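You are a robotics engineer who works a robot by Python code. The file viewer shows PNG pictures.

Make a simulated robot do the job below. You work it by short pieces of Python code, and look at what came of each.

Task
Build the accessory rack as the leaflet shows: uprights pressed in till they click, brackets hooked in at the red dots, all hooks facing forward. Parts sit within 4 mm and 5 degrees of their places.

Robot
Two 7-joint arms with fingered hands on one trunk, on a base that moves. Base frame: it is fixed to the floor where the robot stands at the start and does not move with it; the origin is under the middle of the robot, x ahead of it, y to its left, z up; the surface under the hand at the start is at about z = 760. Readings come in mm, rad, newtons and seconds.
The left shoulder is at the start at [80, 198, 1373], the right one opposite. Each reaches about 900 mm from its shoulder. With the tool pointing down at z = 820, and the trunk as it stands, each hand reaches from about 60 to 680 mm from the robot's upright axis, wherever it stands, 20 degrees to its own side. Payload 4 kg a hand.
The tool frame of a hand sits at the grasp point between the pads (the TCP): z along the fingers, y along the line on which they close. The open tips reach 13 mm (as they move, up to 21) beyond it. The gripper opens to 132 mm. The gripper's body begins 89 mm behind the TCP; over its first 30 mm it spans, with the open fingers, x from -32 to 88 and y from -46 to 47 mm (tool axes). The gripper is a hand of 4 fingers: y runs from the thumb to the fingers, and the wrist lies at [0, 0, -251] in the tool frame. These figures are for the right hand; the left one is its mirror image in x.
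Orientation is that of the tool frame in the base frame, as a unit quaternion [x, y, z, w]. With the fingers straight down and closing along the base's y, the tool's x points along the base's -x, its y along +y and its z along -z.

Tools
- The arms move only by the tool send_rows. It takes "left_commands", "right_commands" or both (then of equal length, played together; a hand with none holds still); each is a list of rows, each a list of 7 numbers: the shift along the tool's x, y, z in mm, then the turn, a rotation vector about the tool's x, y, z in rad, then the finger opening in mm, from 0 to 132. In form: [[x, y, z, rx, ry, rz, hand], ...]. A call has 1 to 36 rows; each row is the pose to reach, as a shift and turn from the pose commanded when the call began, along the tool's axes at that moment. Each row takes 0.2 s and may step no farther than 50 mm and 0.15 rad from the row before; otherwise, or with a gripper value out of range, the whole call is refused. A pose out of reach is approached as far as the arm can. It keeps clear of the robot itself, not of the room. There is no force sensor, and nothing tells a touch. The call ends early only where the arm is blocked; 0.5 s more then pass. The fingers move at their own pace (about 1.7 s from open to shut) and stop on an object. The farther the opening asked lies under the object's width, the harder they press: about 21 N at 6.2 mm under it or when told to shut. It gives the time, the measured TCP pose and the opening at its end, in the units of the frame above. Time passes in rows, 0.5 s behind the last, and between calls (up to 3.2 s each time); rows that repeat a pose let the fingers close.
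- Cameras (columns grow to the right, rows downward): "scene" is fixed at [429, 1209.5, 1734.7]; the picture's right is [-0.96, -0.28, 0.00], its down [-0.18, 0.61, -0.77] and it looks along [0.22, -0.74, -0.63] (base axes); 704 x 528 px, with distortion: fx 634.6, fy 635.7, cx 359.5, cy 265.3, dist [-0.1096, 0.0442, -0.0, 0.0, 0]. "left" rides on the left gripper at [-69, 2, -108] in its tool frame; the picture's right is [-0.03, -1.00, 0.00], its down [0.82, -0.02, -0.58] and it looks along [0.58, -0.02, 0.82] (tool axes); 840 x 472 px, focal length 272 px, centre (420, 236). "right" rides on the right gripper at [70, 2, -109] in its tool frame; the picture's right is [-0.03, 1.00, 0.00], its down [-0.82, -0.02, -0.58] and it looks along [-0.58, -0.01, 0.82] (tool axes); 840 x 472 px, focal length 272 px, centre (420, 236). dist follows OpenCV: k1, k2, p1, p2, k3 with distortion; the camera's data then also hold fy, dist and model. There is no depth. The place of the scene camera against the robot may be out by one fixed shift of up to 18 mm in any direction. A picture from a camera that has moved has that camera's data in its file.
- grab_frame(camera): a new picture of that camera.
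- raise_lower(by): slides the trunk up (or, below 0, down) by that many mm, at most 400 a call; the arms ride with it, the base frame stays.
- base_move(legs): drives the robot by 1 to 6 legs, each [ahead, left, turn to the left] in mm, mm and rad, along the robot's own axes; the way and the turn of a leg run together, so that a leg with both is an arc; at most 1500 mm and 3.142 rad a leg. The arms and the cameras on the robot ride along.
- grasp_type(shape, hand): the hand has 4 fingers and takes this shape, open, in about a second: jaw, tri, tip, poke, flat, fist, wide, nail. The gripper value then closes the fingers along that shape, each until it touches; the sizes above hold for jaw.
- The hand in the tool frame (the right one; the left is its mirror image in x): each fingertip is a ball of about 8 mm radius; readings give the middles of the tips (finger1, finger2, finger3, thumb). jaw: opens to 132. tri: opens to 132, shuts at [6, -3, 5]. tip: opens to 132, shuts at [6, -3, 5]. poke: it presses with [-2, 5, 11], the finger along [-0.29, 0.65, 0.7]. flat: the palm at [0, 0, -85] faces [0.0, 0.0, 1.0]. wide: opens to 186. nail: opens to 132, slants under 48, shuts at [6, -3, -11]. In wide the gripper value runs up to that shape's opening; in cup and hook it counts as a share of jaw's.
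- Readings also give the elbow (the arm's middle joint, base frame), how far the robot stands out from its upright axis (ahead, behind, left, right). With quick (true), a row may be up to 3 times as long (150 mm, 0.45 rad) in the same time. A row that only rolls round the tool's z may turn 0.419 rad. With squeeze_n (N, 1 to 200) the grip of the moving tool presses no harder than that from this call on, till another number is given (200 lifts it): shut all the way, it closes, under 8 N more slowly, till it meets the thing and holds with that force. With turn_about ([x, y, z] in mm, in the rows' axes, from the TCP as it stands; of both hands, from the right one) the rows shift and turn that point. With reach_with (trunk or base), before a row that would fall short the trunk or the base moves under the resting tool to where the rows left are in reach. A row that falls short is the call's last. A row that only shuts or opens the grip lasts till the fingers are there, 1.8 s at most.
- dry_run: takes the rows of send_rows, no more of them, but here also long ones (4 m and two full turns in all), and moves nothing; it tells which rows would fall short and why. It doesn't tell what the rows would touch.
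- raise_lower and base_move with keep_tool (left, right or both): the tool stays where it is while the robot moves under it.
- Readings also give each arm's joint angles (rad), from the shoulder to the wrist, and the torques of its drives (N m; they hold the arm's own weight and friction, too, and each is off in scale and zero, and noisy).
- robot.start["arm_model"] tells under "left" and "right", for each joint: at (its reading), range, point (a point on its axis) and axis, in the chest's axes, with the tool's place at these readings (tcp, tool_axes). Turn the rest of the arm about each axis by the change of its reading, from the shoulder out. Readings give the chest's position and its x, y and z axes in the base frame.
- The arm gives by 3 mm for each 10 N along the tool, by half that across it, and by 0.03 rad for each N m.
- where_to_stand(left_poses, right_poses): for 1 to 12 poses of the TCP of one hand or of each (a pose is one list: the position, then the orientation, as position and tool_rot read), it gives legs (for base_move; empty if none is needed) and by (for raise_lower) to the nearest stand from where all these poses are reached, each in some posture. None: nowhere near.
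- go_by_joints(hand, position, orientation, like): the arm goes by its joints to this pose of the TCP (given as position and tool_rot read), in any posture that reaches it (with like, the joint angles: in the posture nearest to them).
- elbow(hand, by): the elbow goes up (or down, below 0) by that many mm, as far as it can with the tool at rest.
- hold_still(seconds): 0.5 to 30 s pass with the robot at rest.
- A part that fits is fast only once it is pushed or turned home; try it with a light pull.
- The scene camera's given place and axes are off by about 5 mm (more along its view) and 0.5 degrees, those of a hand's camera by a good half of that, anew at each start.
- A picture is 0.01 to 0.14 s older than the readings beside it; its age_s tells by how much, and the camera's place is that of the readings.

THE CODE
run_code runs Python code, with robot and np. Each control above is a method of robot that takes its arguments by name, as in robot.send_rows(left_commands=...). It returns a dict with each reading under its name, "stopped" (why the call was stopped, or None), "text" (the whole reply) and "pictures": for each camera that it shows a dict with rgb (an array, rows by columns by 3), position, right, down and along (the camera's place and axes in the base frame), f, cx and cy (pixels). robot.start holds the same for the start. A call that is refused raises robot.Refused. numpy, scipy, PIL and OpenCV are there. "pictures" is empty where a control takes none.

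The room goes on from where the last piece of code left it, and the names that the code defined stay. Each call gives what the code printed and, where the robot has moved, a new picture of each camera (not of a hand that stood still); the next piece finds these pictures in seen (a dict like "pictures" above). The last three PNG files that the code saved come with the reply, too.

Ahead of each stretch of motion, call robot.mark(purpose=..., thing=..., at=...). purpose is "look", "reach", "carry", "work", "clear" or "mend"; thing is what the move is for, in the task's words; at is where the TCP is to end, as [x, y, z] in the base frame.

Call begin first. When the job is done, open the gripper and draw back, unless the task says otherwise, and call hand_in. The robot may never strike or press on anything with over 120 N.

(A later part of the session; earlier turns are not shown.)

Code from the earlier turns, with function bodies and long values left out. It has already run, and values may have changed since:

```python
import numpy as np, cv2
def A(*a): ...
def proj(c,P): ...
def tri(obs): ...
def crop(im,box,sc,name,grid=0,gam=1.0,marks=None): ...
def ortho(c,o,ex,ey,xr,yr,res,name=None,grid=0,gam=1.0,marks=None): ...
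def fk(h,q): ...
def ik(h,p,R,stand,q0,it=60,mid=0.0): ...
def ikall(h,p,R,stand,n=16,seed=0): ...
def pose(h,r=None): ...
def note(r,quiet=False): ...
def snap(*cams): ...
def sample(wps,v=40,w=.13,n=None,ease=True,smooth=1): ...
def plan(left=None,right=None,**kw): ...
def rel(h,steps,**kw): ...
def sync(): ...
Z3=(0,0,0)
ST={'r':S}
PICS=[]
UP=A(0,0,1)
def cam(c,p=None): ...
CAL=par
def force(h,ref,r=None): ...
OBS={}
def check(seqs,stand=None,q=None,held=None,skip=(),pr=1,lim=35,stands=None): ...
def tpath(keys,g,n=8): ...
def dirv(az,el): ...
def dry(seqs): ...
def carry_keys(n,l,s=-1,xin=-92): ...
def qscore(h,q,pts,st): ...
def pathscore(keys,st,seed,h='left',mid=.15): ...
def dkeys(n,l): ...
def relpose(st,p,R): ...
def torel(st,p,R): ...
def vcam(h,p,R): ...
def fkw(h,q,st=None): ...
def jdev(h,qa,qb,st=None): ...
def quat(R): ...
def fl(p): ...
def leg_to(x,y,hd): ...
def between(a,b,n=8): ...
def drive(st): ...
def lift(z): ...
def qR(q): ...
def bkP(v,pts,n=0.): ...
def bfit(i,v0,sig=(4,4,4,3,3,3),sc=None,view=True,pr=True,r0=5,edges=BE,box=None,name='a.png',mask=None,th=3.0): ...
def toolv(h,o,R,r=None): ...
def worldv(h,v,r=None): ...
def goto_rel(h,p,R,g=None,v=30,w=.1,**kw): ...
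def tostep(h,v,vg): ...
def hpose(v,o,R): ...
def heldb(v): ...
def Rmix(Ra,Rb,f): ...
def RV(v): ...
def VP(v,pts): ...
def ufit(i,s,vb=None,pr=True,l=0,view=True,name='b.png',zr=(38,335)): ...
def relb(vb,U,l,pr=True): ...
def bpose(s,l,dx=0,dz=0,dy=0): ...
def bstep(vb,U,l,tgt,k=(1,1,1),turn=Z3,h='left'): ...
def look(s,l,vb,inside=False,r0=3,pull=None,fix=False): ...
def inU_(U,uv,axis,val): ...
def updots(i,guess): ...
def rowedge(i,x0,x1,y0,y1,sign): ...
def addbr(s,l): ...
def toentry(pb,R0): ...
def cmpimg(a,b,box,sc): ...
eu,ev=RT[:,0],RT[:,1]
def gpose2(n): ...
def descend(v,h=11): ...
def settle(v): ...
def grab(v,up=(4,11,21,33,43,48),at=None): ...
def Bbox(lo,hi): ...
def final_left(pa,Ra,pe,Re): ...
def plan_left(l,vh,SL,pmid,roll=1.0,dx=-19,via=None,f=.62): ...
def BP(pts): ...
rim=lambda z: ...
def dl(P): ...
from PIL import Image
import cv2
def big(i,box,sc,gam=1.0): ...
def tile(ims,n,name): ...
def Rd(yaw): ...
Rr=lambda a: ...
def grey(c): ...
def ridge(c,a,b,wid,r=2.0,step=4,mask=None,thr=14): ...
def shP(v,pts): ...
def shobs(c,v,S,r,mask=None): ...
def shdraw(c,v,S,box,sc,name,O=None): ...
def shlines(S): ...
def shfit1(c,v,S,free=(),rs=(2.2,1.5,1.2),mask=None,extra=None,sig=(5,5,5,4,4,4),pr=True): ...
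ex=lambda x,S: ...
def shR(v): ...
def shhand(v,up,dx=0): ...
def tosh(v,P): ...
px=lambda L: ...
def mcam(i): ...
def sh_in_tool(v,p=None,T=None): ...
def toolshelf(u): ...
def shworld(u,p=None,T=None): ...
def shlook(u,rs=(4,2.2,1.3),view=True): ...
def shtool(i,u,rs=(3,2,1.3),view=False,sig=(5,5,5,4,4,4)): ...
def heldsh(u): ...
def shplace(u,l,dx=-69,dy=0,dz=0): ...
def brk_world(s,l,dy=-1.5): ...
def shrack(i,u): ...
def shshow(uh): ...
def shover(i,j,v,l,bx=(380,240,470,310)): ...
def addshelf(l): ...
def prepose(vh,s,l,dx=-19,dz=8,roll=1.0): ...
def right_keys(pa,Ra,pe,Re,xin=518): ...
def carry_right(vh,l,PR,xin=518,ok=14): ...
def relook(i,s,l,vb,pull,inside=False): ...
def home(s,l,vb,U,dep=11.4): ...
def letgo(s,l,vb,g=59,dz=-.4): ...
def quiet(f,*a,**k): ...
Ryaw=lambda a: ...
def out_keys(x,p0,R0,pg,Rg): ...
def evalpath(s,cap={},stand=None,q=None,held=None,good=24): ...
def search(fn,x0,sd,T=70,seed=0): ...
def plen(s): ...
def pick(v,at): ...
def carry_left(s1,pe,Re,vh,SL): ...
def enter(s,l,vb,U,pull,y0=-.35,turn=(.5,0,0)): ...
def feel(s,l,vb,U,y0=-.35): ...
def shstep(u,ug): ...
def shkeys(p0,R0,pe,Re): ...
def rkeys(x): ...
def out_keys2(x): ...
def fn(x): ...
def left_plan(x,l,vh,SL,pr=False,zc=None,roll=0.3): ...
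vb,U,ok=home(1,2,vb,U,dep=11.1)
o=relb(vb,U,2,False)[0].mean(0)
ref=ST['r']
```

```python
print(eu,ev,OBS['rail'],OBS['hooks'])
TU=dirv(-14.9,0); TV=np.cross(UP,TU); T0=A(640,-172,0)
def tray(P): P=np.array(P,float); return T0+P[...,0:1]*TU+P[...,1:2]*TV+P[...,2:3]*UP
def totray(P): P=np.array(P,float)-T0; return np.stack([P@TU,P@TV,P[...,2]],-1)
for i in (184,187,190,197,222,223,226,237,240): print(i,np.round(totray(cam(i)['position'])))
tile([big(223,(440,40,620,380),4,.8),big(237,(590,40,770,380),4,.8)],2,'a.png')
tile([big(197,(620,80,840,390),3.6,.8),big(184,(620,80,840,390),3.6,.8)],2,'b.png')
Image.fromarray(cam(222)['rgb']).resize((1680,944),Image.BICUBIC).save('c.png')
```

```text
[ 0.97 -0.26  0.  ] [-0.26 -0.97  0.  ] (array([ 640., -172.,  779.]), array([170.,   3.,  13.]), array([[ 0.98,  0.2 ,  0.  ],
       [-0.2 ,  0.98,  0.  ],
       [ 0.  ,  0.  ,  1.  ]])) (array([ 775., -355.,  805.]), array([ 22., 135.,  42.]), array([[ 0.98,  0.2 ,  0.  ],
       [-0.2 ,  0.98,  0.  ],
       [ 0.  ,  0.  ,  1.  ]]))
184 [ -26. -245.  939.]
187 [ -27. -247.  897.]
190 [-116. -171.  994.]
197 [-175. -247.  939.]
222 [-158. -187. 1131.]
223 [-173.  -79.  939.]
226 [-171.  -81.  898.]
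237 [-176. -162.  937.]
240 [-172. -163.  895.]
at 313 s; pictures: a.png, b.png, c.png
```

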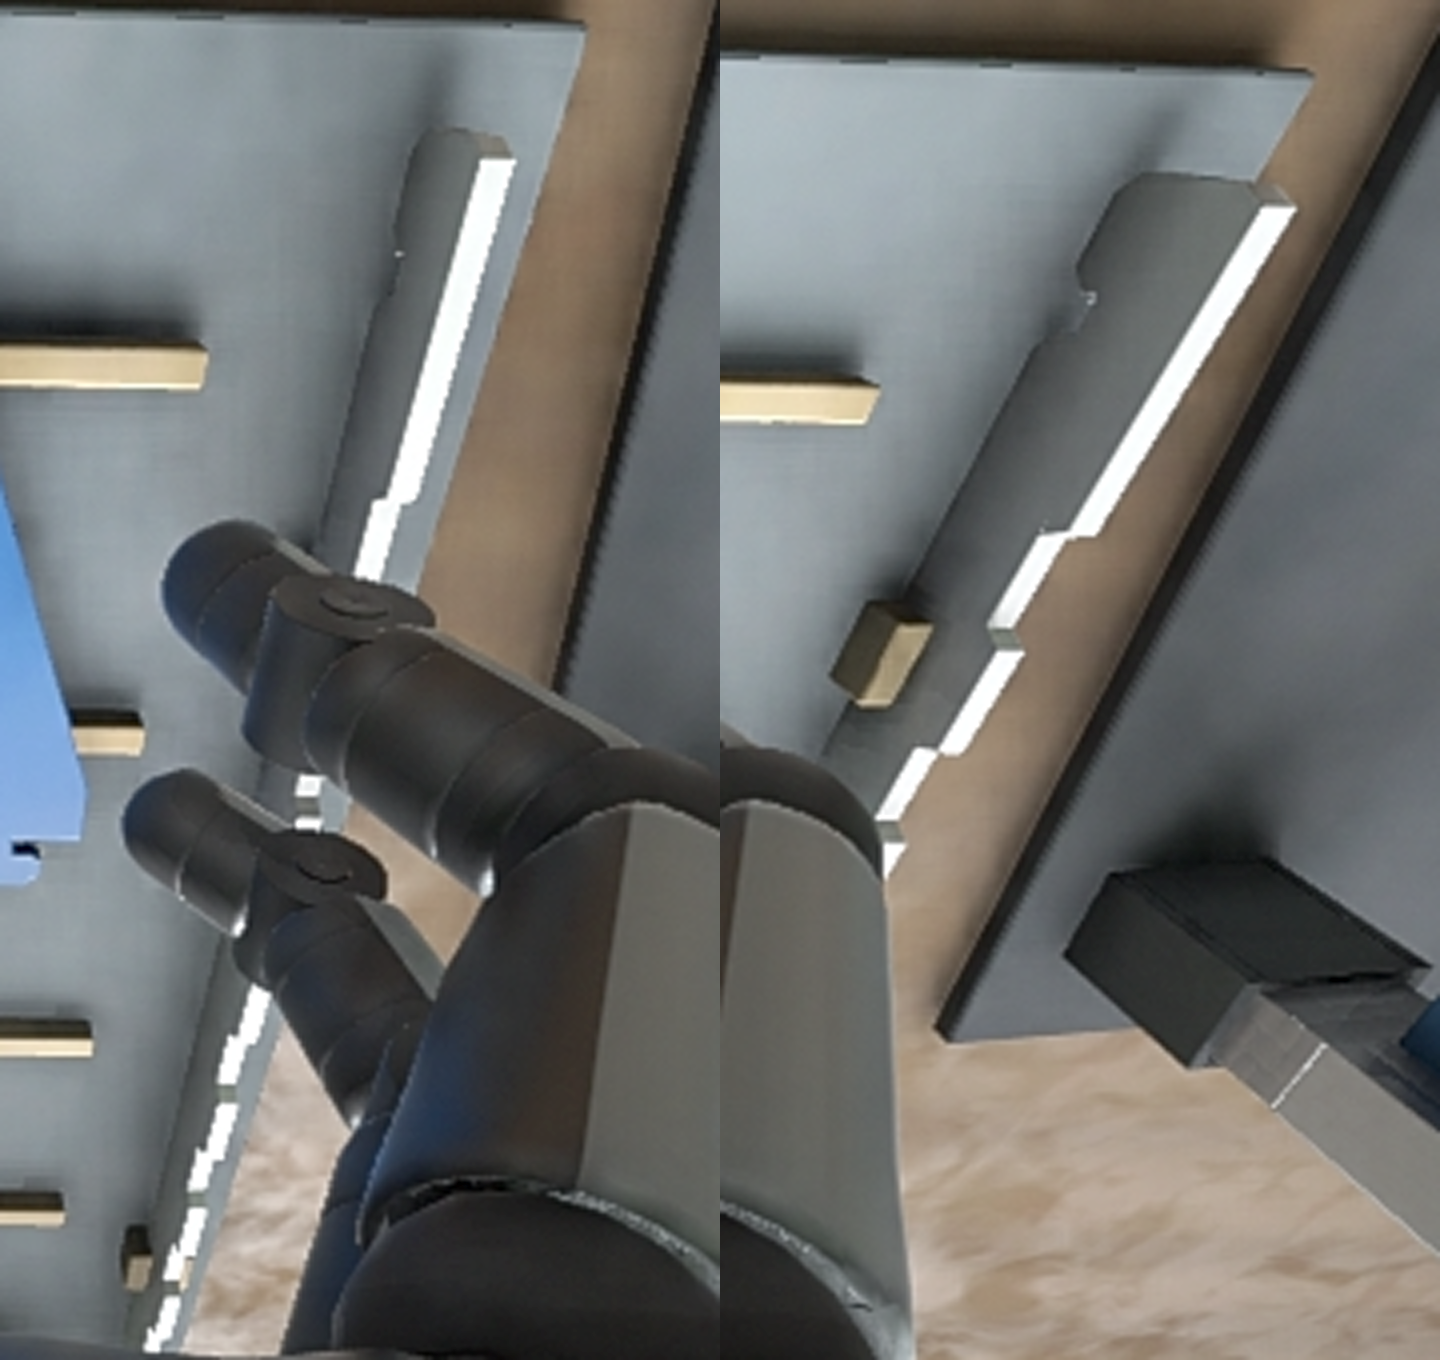

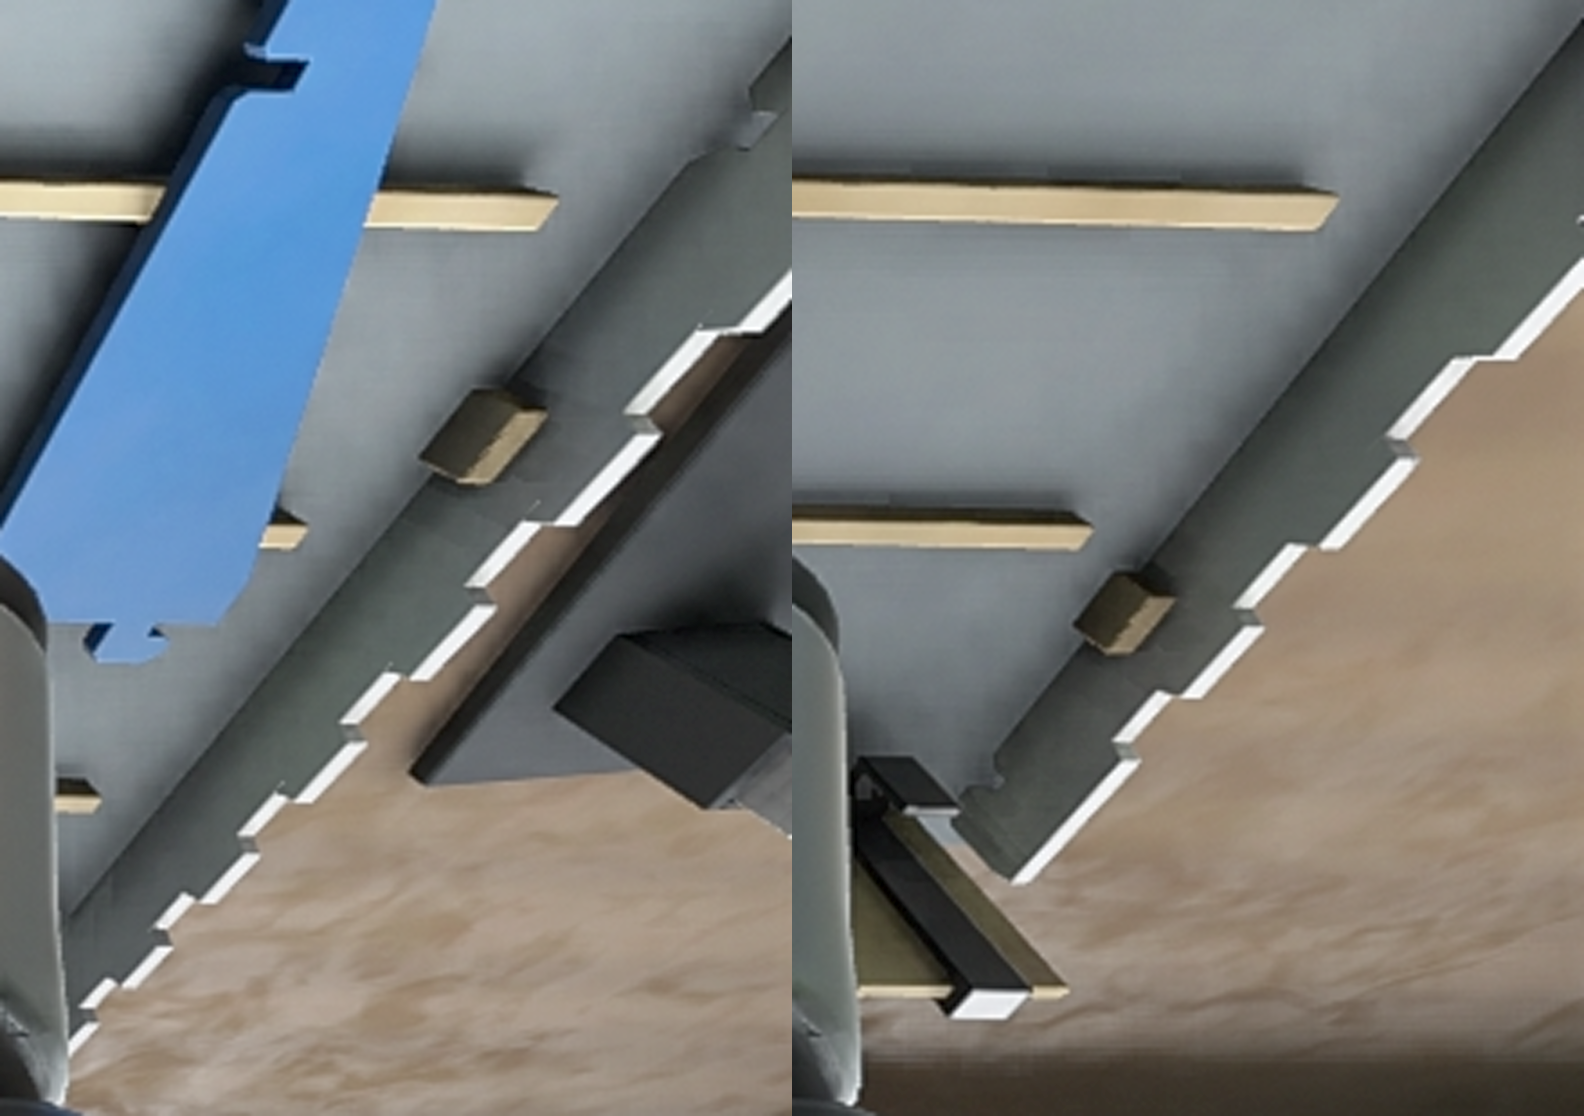

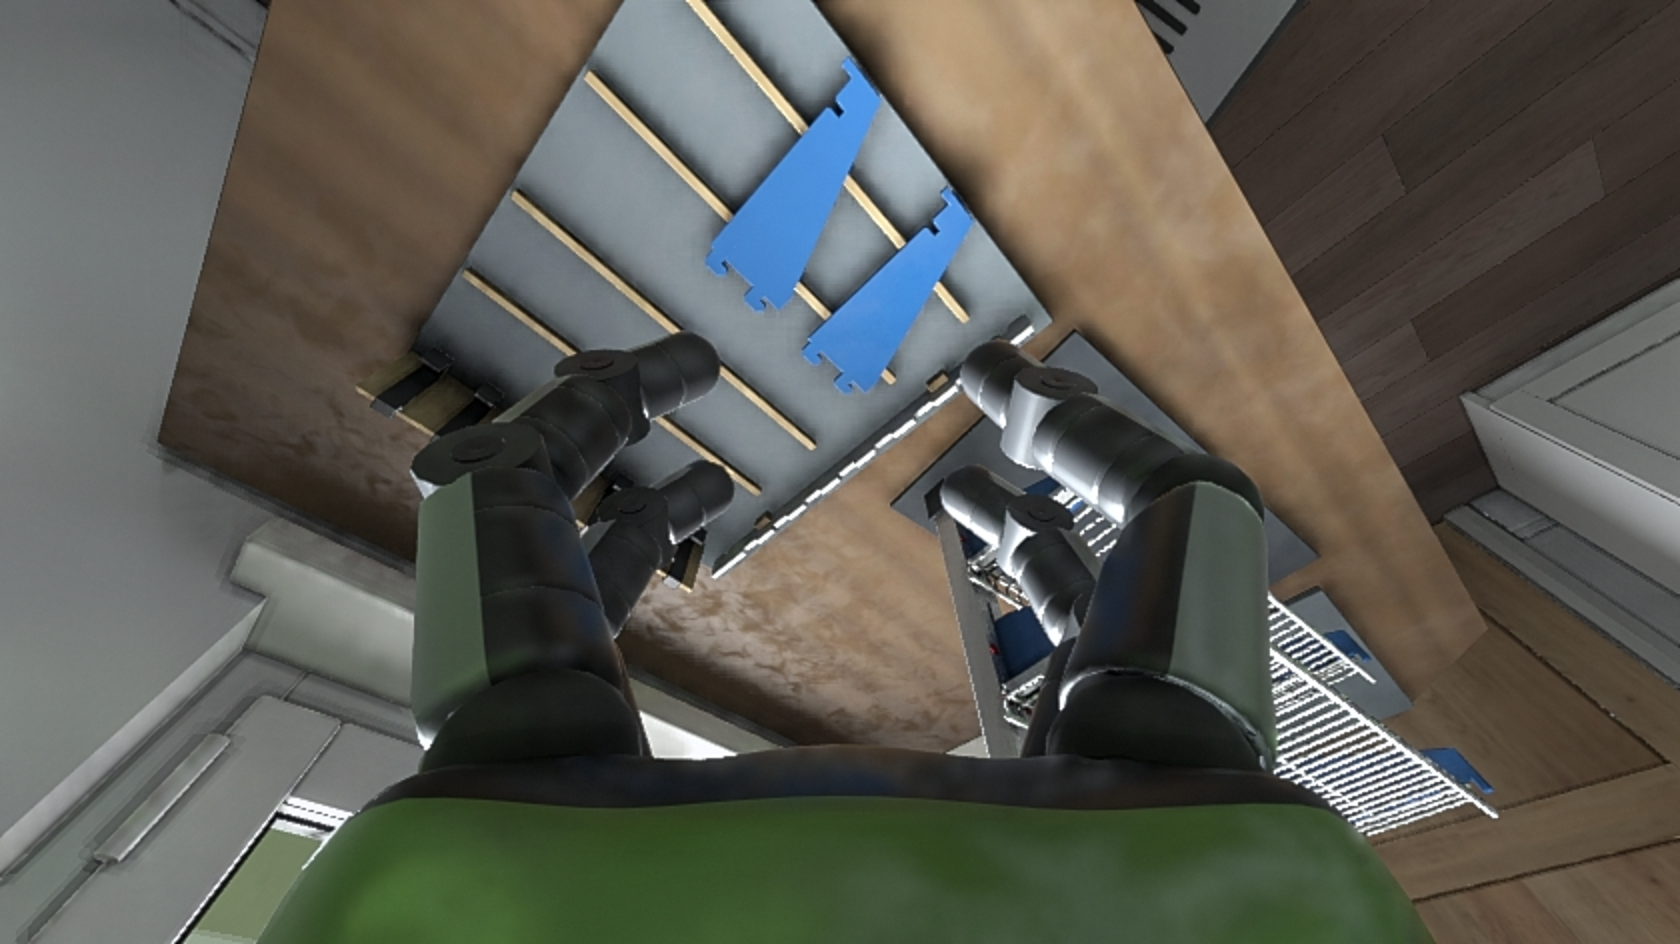

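```python
import inspect
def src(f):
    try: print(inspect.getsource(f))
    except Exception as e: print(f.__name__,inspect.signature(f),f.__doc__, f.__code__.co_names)
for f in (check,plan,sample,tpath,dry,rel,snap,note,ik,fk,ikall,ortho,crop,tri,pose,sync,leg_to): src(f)
for i in [184,187,189,190,197,201,222,223,226,228,237,240,242,244,245,246,247,248]:
    c=cam(i); print(i,c['name'],np.round(c['position']),np.round(c['along'],2))
print(T0,TU,TV)
print({k:v for k,v in CAL.items() if not k.startswith('n')})
```

```text
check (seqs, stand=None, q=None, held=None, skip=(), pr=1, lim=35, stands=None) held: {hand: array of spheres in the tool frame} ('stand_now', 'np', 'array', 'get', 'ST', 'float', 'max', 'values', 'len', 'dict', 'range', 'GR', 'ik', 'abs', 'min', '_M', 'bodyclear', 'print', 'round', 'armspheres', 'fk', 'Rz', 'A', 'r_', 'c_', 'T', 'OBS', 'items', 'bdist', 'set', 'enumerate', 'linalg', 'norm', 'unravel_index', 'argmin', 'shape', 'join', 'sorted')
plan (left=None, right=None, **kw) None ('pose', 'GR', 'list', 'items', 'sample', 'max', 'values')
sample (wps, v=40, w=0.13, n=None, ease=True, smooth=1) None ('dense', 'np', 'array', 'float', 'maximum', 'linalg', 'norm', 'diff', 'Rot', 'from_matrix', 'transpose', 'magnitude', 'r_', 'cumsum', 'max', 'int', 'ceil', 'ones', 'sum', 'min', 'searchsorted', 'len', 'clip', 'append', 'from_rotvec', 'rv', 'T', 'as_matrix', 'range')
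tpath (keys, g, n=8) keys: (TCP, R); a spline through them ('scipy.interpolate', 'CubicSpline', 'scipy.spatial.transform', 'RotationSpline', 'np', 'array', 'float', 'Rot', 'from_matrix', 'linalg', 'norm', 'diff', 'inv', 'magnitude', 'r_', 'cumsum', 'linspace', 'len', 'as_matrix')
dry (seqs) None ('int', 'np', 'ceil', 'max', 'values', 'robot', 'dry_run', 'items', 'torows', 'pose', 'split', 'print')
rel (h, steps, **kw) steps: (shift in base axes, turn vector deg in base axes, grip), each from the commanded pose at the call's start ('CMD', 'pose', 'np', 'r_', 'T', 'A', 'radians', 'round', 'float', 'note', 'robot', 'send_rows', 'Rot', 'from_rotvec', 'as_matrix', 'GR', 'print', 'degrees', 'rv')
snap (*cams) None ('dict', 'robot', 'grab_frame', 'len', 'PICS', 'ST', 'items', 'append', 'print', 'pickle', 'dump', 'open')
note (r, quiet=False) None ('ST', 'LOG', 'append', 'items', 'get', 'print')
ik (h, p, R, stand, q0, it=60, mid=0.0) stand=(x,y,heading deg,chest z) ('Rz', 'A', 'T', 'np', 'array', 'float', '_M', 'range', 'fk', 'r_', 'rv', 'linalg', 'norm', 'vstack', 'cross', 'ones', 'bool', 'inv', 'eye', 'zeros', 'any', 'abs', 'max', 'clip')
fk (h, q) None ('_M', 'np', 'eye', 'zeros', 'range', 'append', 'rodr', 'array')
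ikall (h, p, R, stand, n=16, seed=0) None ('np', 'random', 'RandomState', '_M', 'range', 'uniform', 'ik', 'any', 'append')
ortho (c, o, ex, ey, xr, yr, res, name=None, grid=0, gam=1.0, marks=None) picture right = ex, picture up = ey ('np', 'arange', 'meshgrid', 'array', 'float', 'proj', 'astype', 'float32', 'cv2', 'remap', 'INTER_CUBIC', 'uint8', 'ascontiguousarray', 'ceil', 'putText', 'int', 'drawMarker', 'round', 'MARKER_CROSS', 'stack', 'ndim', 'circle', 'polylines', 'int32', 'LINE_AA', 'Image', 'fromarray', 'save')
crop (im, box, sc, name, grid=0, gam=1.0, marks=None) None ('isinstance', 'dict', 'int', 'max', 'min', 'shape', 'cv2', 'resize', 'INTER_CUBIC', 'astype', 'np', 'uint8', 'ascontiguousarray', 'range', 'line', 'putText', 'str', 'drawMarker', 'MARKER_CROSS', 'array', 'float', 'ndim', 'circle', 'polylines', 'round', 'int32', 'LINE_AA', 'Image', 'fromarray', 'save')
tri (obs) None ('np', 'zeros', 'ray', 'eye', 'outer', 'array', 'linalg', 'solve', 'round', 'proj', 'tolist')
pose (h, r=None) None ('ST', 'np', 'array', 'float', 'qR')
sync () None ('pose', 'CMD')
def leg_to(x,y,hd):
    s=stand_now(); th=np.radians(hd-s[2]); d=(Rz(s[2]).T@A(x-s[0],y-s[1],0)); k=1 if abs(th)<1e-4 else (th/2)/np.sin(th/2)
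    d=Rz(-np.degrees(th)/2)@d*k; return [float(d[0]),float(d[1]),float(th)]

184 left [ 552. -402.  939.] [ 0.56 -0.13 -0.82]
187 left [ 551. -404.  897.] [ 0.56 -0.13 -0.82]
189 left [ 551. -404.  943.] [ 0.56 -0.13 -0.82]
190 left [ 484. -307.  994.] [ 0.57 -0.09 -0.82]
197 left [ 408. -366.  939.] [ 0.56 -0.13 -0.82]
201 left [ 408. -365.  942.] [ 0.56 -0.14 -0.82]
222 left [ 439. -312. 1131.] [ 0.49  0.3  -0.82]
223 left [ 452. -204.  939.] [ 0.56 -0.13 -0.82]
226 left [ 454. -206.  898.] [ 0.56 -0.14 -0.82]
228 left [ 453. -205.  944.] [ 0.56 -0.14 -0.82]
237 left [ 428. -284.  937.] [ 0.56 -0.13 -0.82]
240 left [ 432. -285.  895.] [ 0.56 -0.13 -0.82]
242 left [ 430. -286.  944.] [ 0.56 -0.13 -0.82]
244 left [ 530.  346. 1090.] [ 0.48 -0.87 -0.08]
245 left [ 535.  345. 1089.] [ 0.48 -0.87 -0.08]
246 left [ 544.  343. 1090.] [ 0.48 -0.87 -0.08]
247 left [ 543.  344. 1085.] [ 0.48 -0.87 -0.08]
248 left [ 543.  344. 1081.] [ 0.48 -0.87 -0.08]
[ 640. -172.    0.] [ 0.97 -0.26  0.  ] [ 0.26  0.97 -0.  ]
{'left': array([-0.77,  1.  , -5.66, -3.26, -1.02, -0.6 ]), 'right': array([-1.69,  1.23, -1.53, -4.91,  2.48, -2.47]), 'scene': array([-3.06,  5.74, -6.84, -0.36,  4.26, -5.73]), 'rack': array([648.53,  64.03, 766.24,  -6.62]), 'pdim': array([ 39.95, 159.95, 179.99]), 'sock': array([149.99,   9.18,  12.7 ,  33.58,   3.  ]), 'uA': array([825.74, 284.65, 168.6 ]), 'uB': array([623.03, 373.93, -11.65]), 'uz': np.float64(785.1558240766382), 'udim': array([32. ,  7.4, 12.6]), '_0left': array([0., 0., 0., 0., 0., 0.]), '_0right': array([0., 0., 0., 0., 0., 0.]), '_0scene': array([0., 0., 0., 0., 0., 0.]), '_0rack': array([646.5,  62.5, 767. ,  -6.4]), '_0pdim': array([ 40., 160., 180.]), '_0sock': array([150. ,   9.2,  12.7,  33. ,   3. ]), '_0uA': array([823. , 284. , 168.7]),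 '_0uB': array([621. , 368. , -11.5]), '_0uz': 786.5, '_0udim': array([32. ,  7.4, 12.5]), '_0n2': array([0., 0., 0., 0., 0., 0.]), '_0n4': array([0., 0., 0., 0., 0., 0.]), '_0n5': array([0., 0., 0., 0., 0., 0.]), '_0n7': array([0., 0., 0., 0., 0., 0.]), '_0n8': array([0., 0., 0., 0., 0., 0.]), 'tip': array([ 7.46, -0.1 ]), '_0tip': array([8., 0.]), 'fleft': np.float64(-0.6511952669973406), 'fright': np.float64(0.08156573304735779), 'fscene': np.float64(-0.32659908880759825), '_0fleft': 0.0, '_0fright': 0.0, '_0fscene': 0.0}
at 313 s; pictures: none, as the robot has not moved
```

```python
ids=snap('scene','left','right')
print(ids)
tile([big(i,(0,0,840,472),1,0.8) for i in (184,190,222,223,237,197)],2,'a.png')
tile([big(len(PICS)-3,(0,0,704,528),1.6,0.9)],1,'b.png')
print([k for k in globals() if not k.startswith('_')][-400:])
```

```text
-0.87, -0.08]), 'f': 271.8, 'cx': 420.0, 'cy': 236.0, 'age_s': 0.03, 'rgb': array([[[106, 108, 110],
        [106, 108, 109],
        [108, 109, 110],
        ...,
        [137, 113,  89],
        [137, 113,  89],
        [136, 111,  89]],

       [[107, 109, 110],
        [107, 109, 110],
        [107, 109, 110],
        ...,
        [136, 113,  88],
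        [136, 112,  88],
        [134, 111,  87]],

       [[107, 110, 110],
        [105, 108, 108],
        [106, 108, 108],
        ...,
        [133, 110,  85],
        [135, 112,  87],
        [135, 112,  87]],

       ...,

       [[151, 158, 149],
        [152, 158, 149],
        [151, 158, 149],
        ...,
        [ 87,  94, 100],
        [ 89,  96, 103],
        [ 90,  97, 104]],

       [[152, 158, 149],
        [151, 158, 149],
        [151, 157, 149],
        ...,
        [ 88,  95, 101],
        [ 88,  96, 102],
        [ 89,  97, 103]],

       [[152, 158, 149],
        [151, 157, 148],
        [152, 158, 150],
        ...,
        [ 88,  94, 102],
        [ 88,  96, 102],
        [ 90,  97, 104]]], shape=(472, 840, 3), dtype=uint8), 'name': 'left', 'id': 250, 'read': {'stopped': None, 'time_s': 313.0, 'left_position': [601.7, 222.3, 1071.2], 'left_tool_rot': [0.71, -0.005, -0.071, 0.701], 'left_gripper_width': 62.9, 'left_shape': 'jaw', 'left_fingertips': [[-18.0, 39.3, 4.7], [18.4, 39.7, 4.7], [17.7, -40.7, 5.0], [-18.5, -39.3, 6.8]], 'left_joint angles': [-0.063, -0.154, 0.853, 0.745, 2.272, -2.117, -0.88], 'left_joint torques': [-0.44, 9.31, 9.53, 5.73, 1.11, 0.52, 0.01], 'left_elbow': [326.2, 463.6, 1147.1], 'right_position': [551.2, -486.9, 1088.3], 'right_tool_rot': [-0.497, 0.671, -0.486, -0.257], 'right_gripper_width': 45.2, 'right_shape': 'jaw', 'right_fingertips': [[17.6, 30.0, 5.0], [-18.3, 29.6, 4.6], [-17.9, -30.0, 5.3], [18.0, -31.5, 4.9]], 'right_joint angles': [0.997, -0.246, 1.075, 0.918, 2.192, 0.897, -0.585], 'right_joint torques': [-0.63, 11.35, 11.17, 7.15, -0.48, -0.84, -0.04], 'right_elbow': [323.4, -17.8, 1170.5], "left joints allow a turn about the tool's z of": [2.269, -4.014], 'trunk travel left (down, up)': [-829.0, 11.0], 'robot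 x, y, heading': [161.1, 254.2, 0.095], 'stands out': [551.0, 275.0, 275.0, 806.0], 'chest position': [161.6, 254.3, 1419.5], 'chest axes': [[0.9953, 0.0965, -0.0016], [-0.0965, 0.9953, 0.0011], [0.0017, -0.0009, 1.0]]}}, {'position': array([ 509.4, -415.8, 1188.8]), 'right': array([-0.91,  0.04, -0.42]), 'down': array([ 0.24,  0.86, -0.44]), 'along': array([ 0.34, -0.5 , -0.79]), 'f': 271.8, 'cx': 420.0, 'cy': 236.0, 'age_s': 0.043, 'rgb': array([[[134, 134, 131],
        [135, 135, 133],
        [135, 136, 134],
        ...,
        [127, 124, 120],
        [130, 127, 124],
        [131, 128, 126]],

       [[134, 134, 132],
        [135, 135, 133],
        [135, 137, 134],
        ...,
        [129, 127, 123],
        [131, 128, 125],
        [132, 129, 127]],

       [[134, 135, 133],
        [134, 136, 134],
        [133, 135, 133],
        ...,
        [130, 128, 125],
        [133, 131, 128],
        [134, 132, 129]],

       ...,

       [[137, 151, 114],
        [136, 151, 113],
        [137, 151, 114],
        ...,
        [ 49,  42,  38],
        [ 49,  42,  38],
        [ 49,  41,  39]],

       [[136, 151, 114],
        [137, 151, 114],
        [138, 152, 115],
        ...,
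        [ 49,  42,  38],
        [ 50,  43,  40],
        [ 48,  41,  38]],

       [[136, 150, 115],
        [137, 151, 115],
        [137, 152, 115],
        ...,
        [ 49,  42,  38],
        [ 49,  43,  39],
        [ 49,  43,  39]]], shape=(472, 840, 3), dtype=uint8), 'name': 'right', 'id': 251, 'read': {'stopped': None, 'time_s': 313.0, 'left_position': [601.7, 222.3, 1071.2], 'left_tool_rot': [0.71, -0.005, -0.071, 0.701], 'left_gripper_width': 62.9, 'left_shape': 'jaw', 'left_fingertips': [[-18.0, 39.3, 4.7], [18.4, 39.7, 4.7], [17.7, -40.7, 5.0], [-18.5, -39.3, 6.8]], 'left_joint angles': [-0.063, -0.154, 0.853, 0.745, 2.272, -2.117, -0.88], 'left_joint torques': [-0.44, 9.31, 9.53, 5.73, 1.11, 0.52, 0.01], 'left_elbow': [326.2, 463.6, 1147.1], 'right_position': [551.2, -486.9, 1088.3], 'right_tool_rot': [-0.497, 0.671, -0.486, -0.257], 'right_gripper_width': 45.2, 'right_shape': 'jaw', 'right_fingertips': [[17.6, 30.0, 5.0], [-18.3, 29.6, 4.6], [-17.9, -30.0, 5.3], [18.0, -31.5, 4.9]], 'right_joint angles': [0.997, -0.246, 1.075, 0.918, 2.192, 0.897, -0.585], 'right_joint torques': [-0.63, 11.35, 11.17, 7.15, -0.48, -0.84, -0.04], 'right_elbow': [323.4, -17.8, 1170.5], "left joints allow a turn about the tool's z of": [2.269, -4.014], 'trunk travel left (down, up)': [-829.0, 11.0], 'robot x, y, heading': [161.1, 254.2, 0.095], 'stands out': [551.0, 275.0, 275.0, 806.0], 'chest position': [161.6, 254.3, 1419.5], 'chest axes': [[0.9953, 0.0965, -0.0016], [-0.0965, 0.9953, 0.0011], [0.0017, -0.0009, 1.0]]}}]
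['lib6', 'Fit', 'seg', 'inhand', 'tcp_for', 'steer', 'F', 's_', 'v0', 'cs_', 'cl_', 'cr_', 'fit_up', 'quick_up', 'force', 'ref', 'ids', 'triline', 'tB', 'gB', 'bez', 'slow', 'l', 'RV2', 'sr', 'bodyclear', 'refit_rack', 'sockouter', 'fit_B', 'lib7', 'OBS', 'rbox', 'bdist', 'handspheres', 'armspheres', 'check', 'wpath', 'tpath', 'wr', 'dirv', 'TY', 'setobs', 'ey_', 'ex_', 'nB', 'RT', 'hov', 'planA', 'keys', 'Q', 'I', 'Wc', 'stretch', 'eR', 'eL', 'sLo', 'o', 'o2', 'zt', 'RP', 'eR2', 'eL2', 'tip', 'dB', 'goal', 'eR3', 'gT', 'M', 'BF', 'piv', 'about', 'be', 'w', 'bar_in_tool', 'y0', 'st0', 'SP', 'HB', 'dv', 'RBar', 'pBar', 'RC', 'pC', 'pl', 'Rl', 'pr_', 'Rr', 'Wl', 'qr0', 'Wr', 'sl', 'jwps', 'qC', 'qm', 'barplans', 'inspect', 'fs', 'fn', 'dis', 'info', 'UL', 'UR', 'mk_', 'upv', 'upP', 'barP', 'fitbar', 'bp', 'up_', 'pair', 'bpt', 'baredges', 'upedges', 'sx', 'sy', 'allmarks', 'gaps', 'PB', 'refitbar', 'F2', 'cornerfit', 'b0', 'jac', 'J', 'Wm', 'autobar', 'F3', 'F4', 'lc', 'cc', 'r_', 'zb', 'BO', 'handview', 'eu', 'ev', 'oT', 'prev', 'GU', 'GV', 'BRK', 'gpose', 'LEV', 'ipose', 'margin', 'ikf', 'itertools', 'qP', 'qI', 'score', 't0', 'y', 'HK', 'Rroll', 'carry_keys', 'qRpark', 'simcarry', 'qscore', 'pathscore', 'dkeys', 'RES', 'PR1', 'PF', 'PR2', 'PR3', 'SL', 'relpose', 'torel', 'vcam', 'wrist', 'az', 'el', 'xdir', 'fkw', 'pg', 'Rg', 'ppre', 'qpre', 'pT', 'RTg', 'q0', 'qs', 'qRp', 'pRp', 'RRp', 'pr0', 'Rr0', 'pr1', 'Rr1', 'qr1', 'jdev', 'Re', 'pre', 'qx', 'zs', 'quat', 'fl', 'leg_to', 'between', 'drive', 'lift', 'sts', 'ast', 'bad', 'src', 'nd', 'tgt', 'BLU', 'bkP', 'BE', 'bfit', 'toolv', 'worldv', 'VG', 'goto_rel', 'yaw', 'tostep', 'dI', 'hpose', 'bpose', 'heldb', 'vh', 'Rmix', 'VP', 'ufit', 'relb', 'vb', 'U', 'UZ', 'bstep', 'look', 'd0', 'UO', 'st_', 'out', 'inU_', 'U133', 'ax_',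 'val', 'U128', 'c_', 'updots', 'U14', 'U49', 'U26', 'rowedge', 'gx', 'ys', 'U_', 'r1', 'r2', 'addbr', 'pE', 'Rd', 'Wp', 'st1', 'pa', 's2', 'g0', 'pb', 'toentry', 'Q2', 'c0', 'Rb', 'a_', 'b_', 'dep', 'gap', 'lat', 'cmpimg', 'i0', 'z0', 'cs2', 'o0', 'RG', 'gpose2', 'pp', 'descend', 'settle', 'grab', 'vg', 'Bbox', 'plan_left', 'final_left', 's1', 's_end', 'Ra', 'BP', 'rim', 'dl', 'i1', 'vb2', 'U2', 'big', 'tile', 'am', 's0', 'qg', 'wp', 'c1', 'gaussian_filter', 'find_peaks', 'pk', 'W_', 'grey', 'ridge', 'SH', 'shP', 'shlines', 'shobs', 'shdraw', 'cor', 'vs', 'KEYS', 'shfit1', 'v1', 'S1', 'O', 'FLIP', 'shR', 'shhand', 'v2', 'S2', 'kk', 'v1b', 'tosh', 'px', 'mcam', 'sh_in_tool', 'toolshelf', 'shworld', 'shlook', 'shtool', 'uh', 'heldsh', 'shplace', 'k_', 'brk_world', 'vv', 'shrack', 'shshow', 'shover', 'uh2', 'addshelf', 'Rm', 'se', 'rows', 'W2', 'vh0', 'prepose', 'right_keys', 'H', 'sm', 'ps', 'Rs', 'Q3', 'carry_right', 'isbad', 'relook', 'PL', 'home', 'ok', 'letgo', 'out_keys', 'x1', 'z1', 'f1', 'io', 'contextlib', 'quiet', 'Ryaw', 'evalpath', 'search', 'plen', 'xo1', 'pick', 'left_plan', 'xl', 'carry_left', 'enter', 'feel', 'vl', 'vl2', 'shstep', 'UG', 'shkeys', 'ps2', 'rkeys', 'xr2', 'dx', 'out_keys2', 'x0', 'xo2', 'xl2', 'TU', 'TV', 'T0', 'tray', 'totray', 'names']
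at 313 s; pictures: a.png, b.png
```

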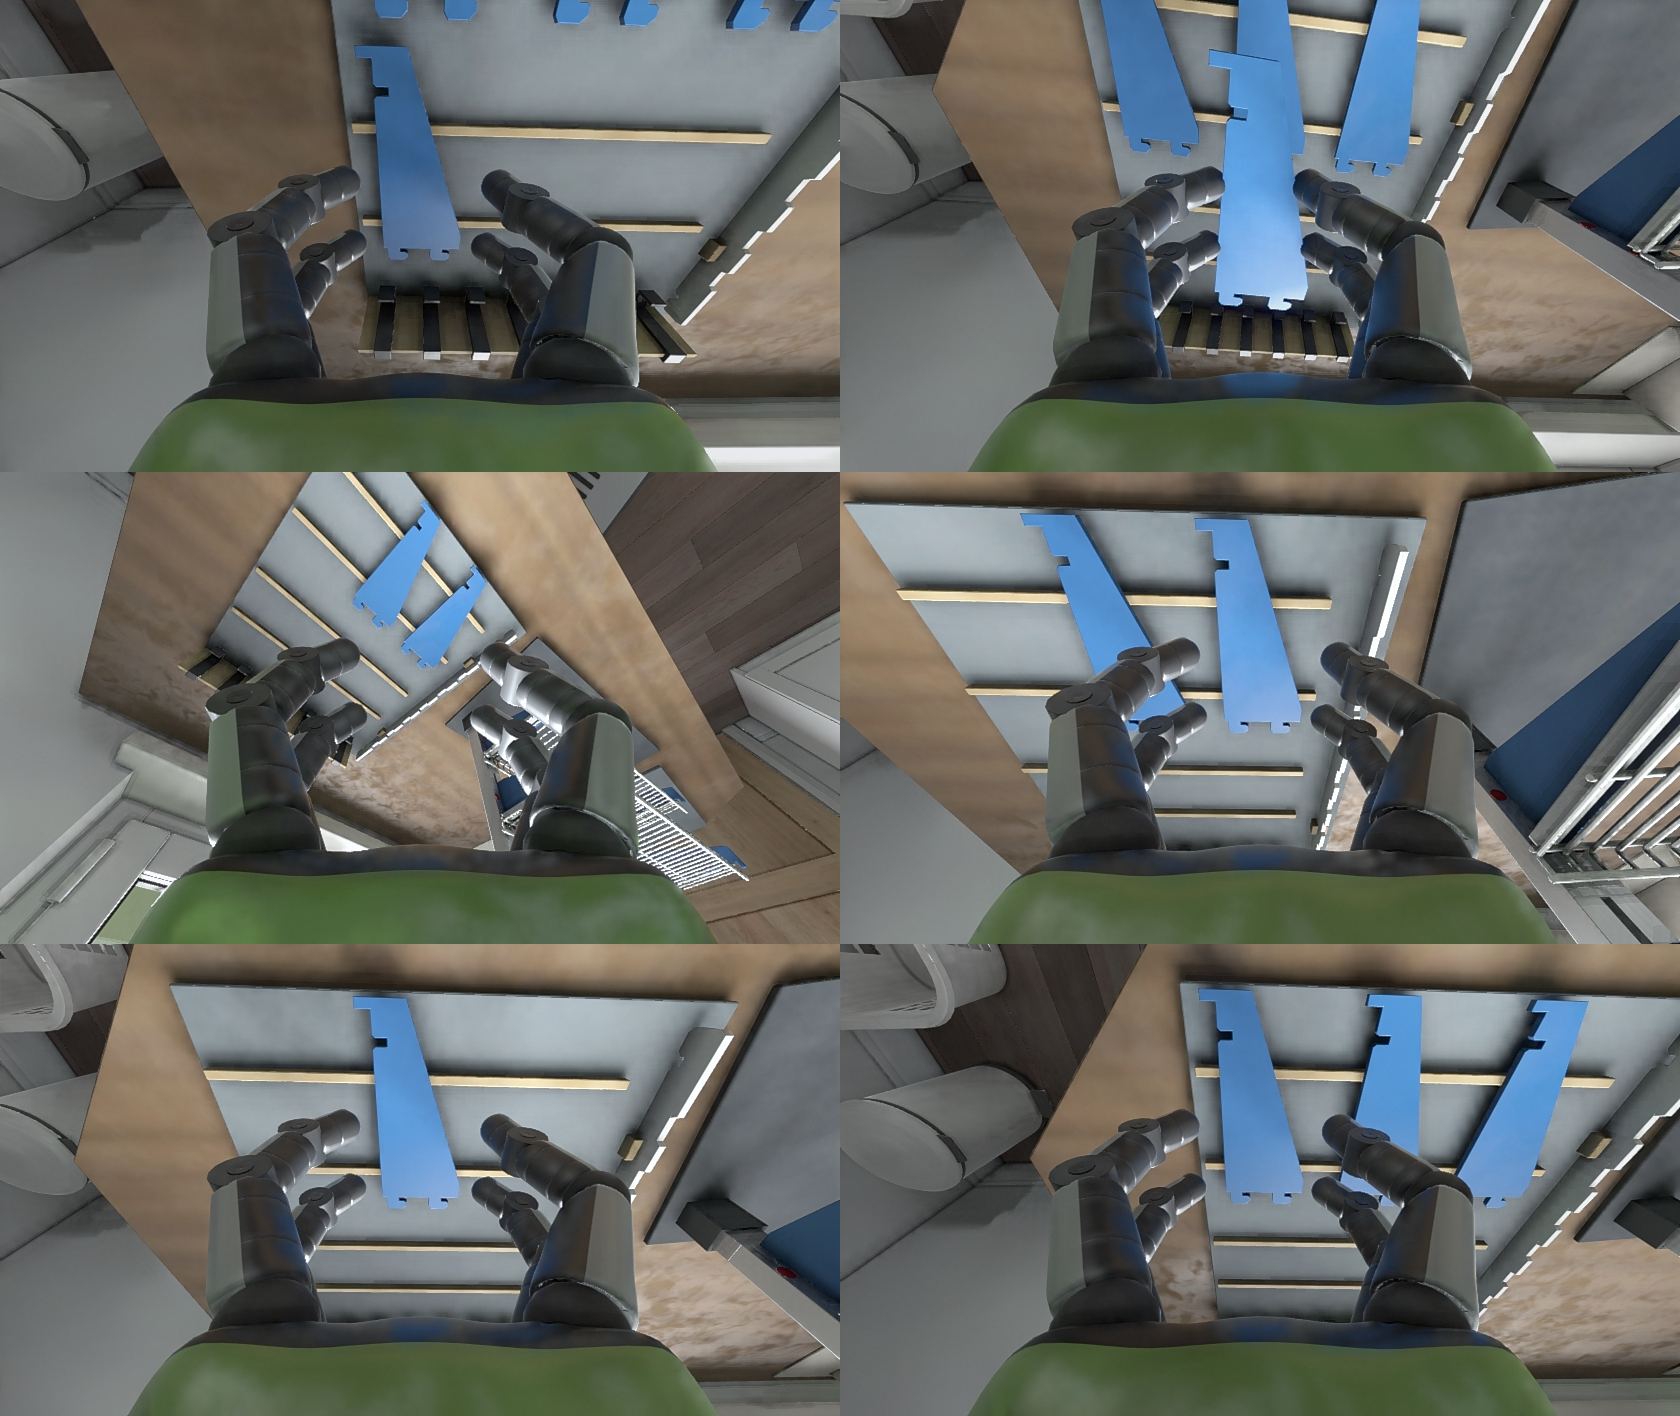

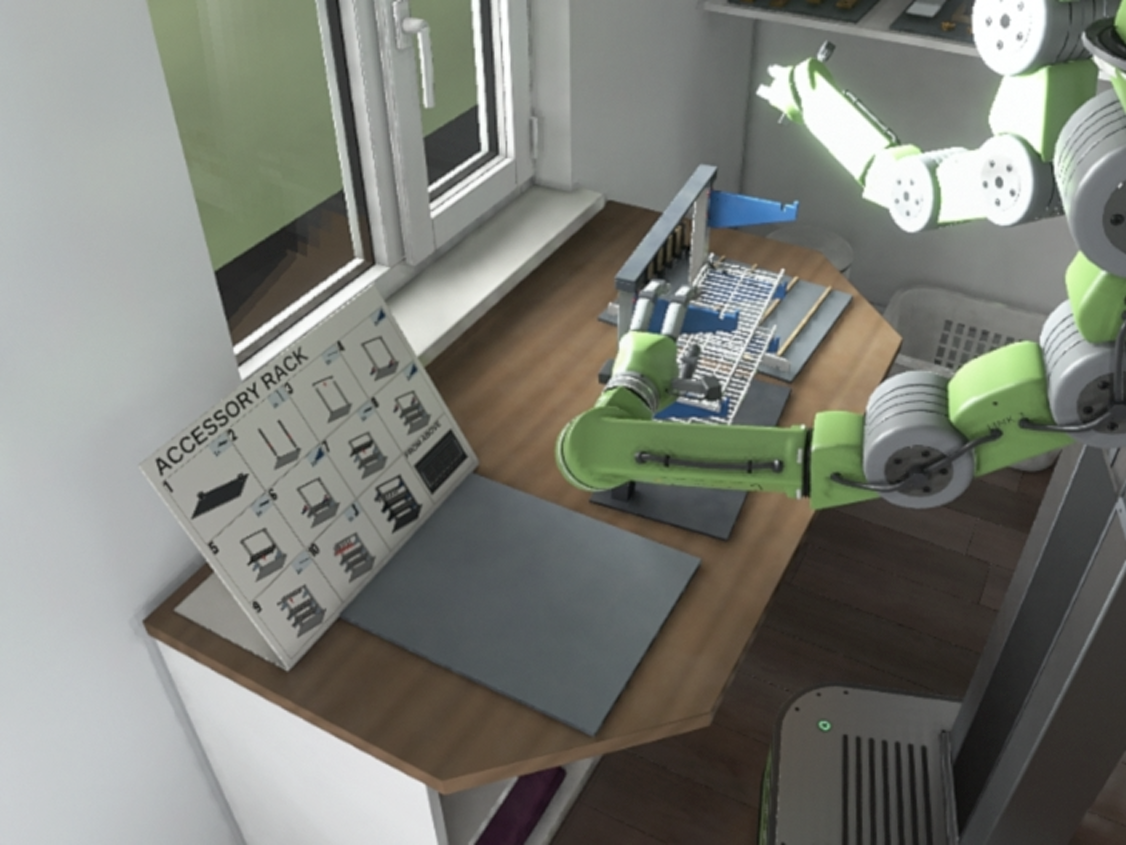

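```python
ims=[]
for i in (184,187,190,197,201,237,240,222):
    o=ortho(cam(i),T0,TU,UP,(-190,190),(755,805),0.25,grid=20,gam=0.8)
    o=np.array(o); cv2.putText(o,str(i),(5,190),0,0.8,(255,255,0),2); ims.append(o)
tile(ims,1,'a.png')
```

```text
at 313 s; pictures: a.png
```

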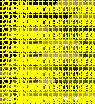

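```python
ims=[]
for i in (184,187,190,197,201,237,240,222):
    o=ortho(cam(i),T0,TU,UP,(-190,190),(755,805),4,grid=20,gam=0.8)
    o=np.array(o); cv2.putText(o,str(i),(5,190),0,0.8,(255,255,0),2); ims.append(o)
tile(ims,1,'a.png')
```

```text
at 313 s; pictures: a.png
```

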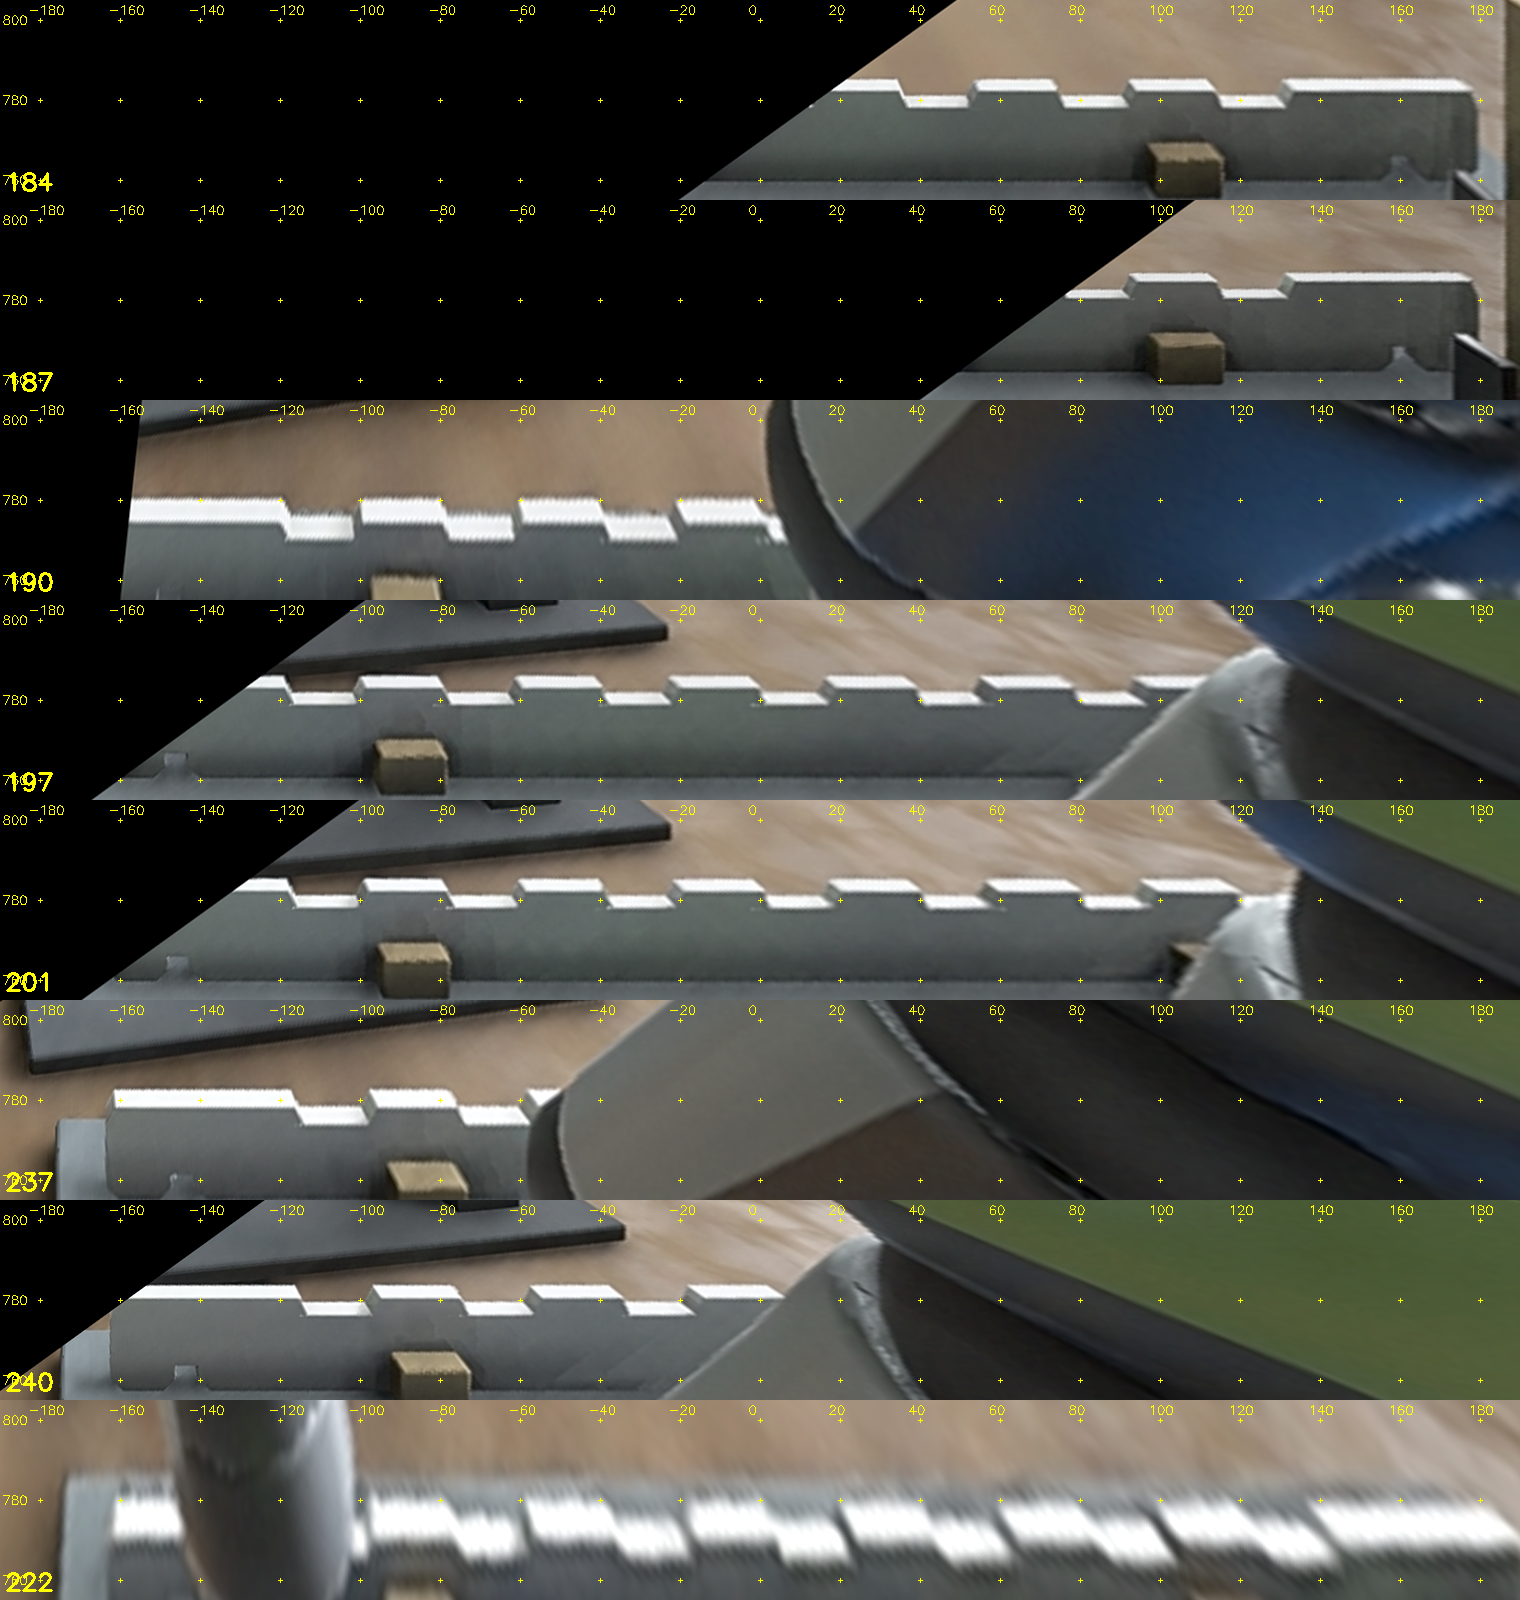

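```python
ims=[]
for i in (184,187,190,197,201,237,240,222):
    o=ortho(cam(i),T0-8*TV,TU,UP,(-190,190),(755,805),4,grid=20,gam=0.8)
    o=np.array(o); cv2.putText(o,str(i),(5,190),0,0.8,(255,255,0),2); ims.append(o)
tile(ims,1,'a.png')
for i in range(len(PICS)):
    c=PICS[i]
    if c['name']=='scene': continue
    P=A(775,-355,830); uv=proj(cam(i),P); d=np.linalg.norm(P-c['position'])
    if (P-c['position'])@c['along']>0 and 0<uv[0]<840 and 0<uv[1]<400 and d<520: print(i,c['name'],np.round(uv),round(d),np.round(c['position']))
```

```text
5 right [279. 274.] 373 [ 554. -176. 1072.]
14 left [613. 219.] 421 [ 517.  -73. 1006.]
17 left [624. 208.] 411 [516. -73. 981.]
20 left [629. 198.] 407 [516. -73. 968.]
23 left [637. 181.] 400 [515. -73. 945.]
26 left [637. 181.] 399 [515. -74. 943.]
29 left [637. 179.] 399 [517. -74. 947.]
120 left [545. 327.] 466 [ 527. -248. 1209.]
122 left [371. 220.] 390 [ 597. -240. 1158.]
123 left [338. 329.] 258 [ 595. -238.  973.]
127 left [330. 367.] 239 [ 597. -239.  938.]
128 left [418. 266.] 492 [491.  45. 863.]
129 left [418. 268.] 483 [501.  42. 865.]
130 left [416. 266.] 484 [504.  44. 865.]
131 left [418. 262.] 478 [512.  43. 866.]
132 left [412. 261.] 478 [513.  44. 856.]
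133 left [412. 261.] 478 [513.  44. 856.]
134 left [412. 258.] 501 [504.  66. 857.]
151 left [426. 323.] 253 [ 573. -332.  981.]
155 left [441. 364.] 231 [ 574. -323.  940.]
184 left [547. 374.] 248 [ 555. -402.  934.]
189 left [548. 369.] 251 [ 554. -404.  938.]
190 left [418. 367.] 333 [ 486. -307.  989.]
191 left [465. 273.] 508 [494.  45. 969.]
192 left [463. 274.] 504 [500.  45. 967.]
193 left [463. 272.] 501 [504.  44. 966.]
194 left [465. 269.] 496 [513.  43. 966.]
195 left [462. 268.] 494 [512.  43. 959.]
196 left [461. 268.] 494 [513.  43. 958.]
222 left [276. 265.] 448 [ 441. -310. 1126.]
at 313 s; pictures: a.png
```

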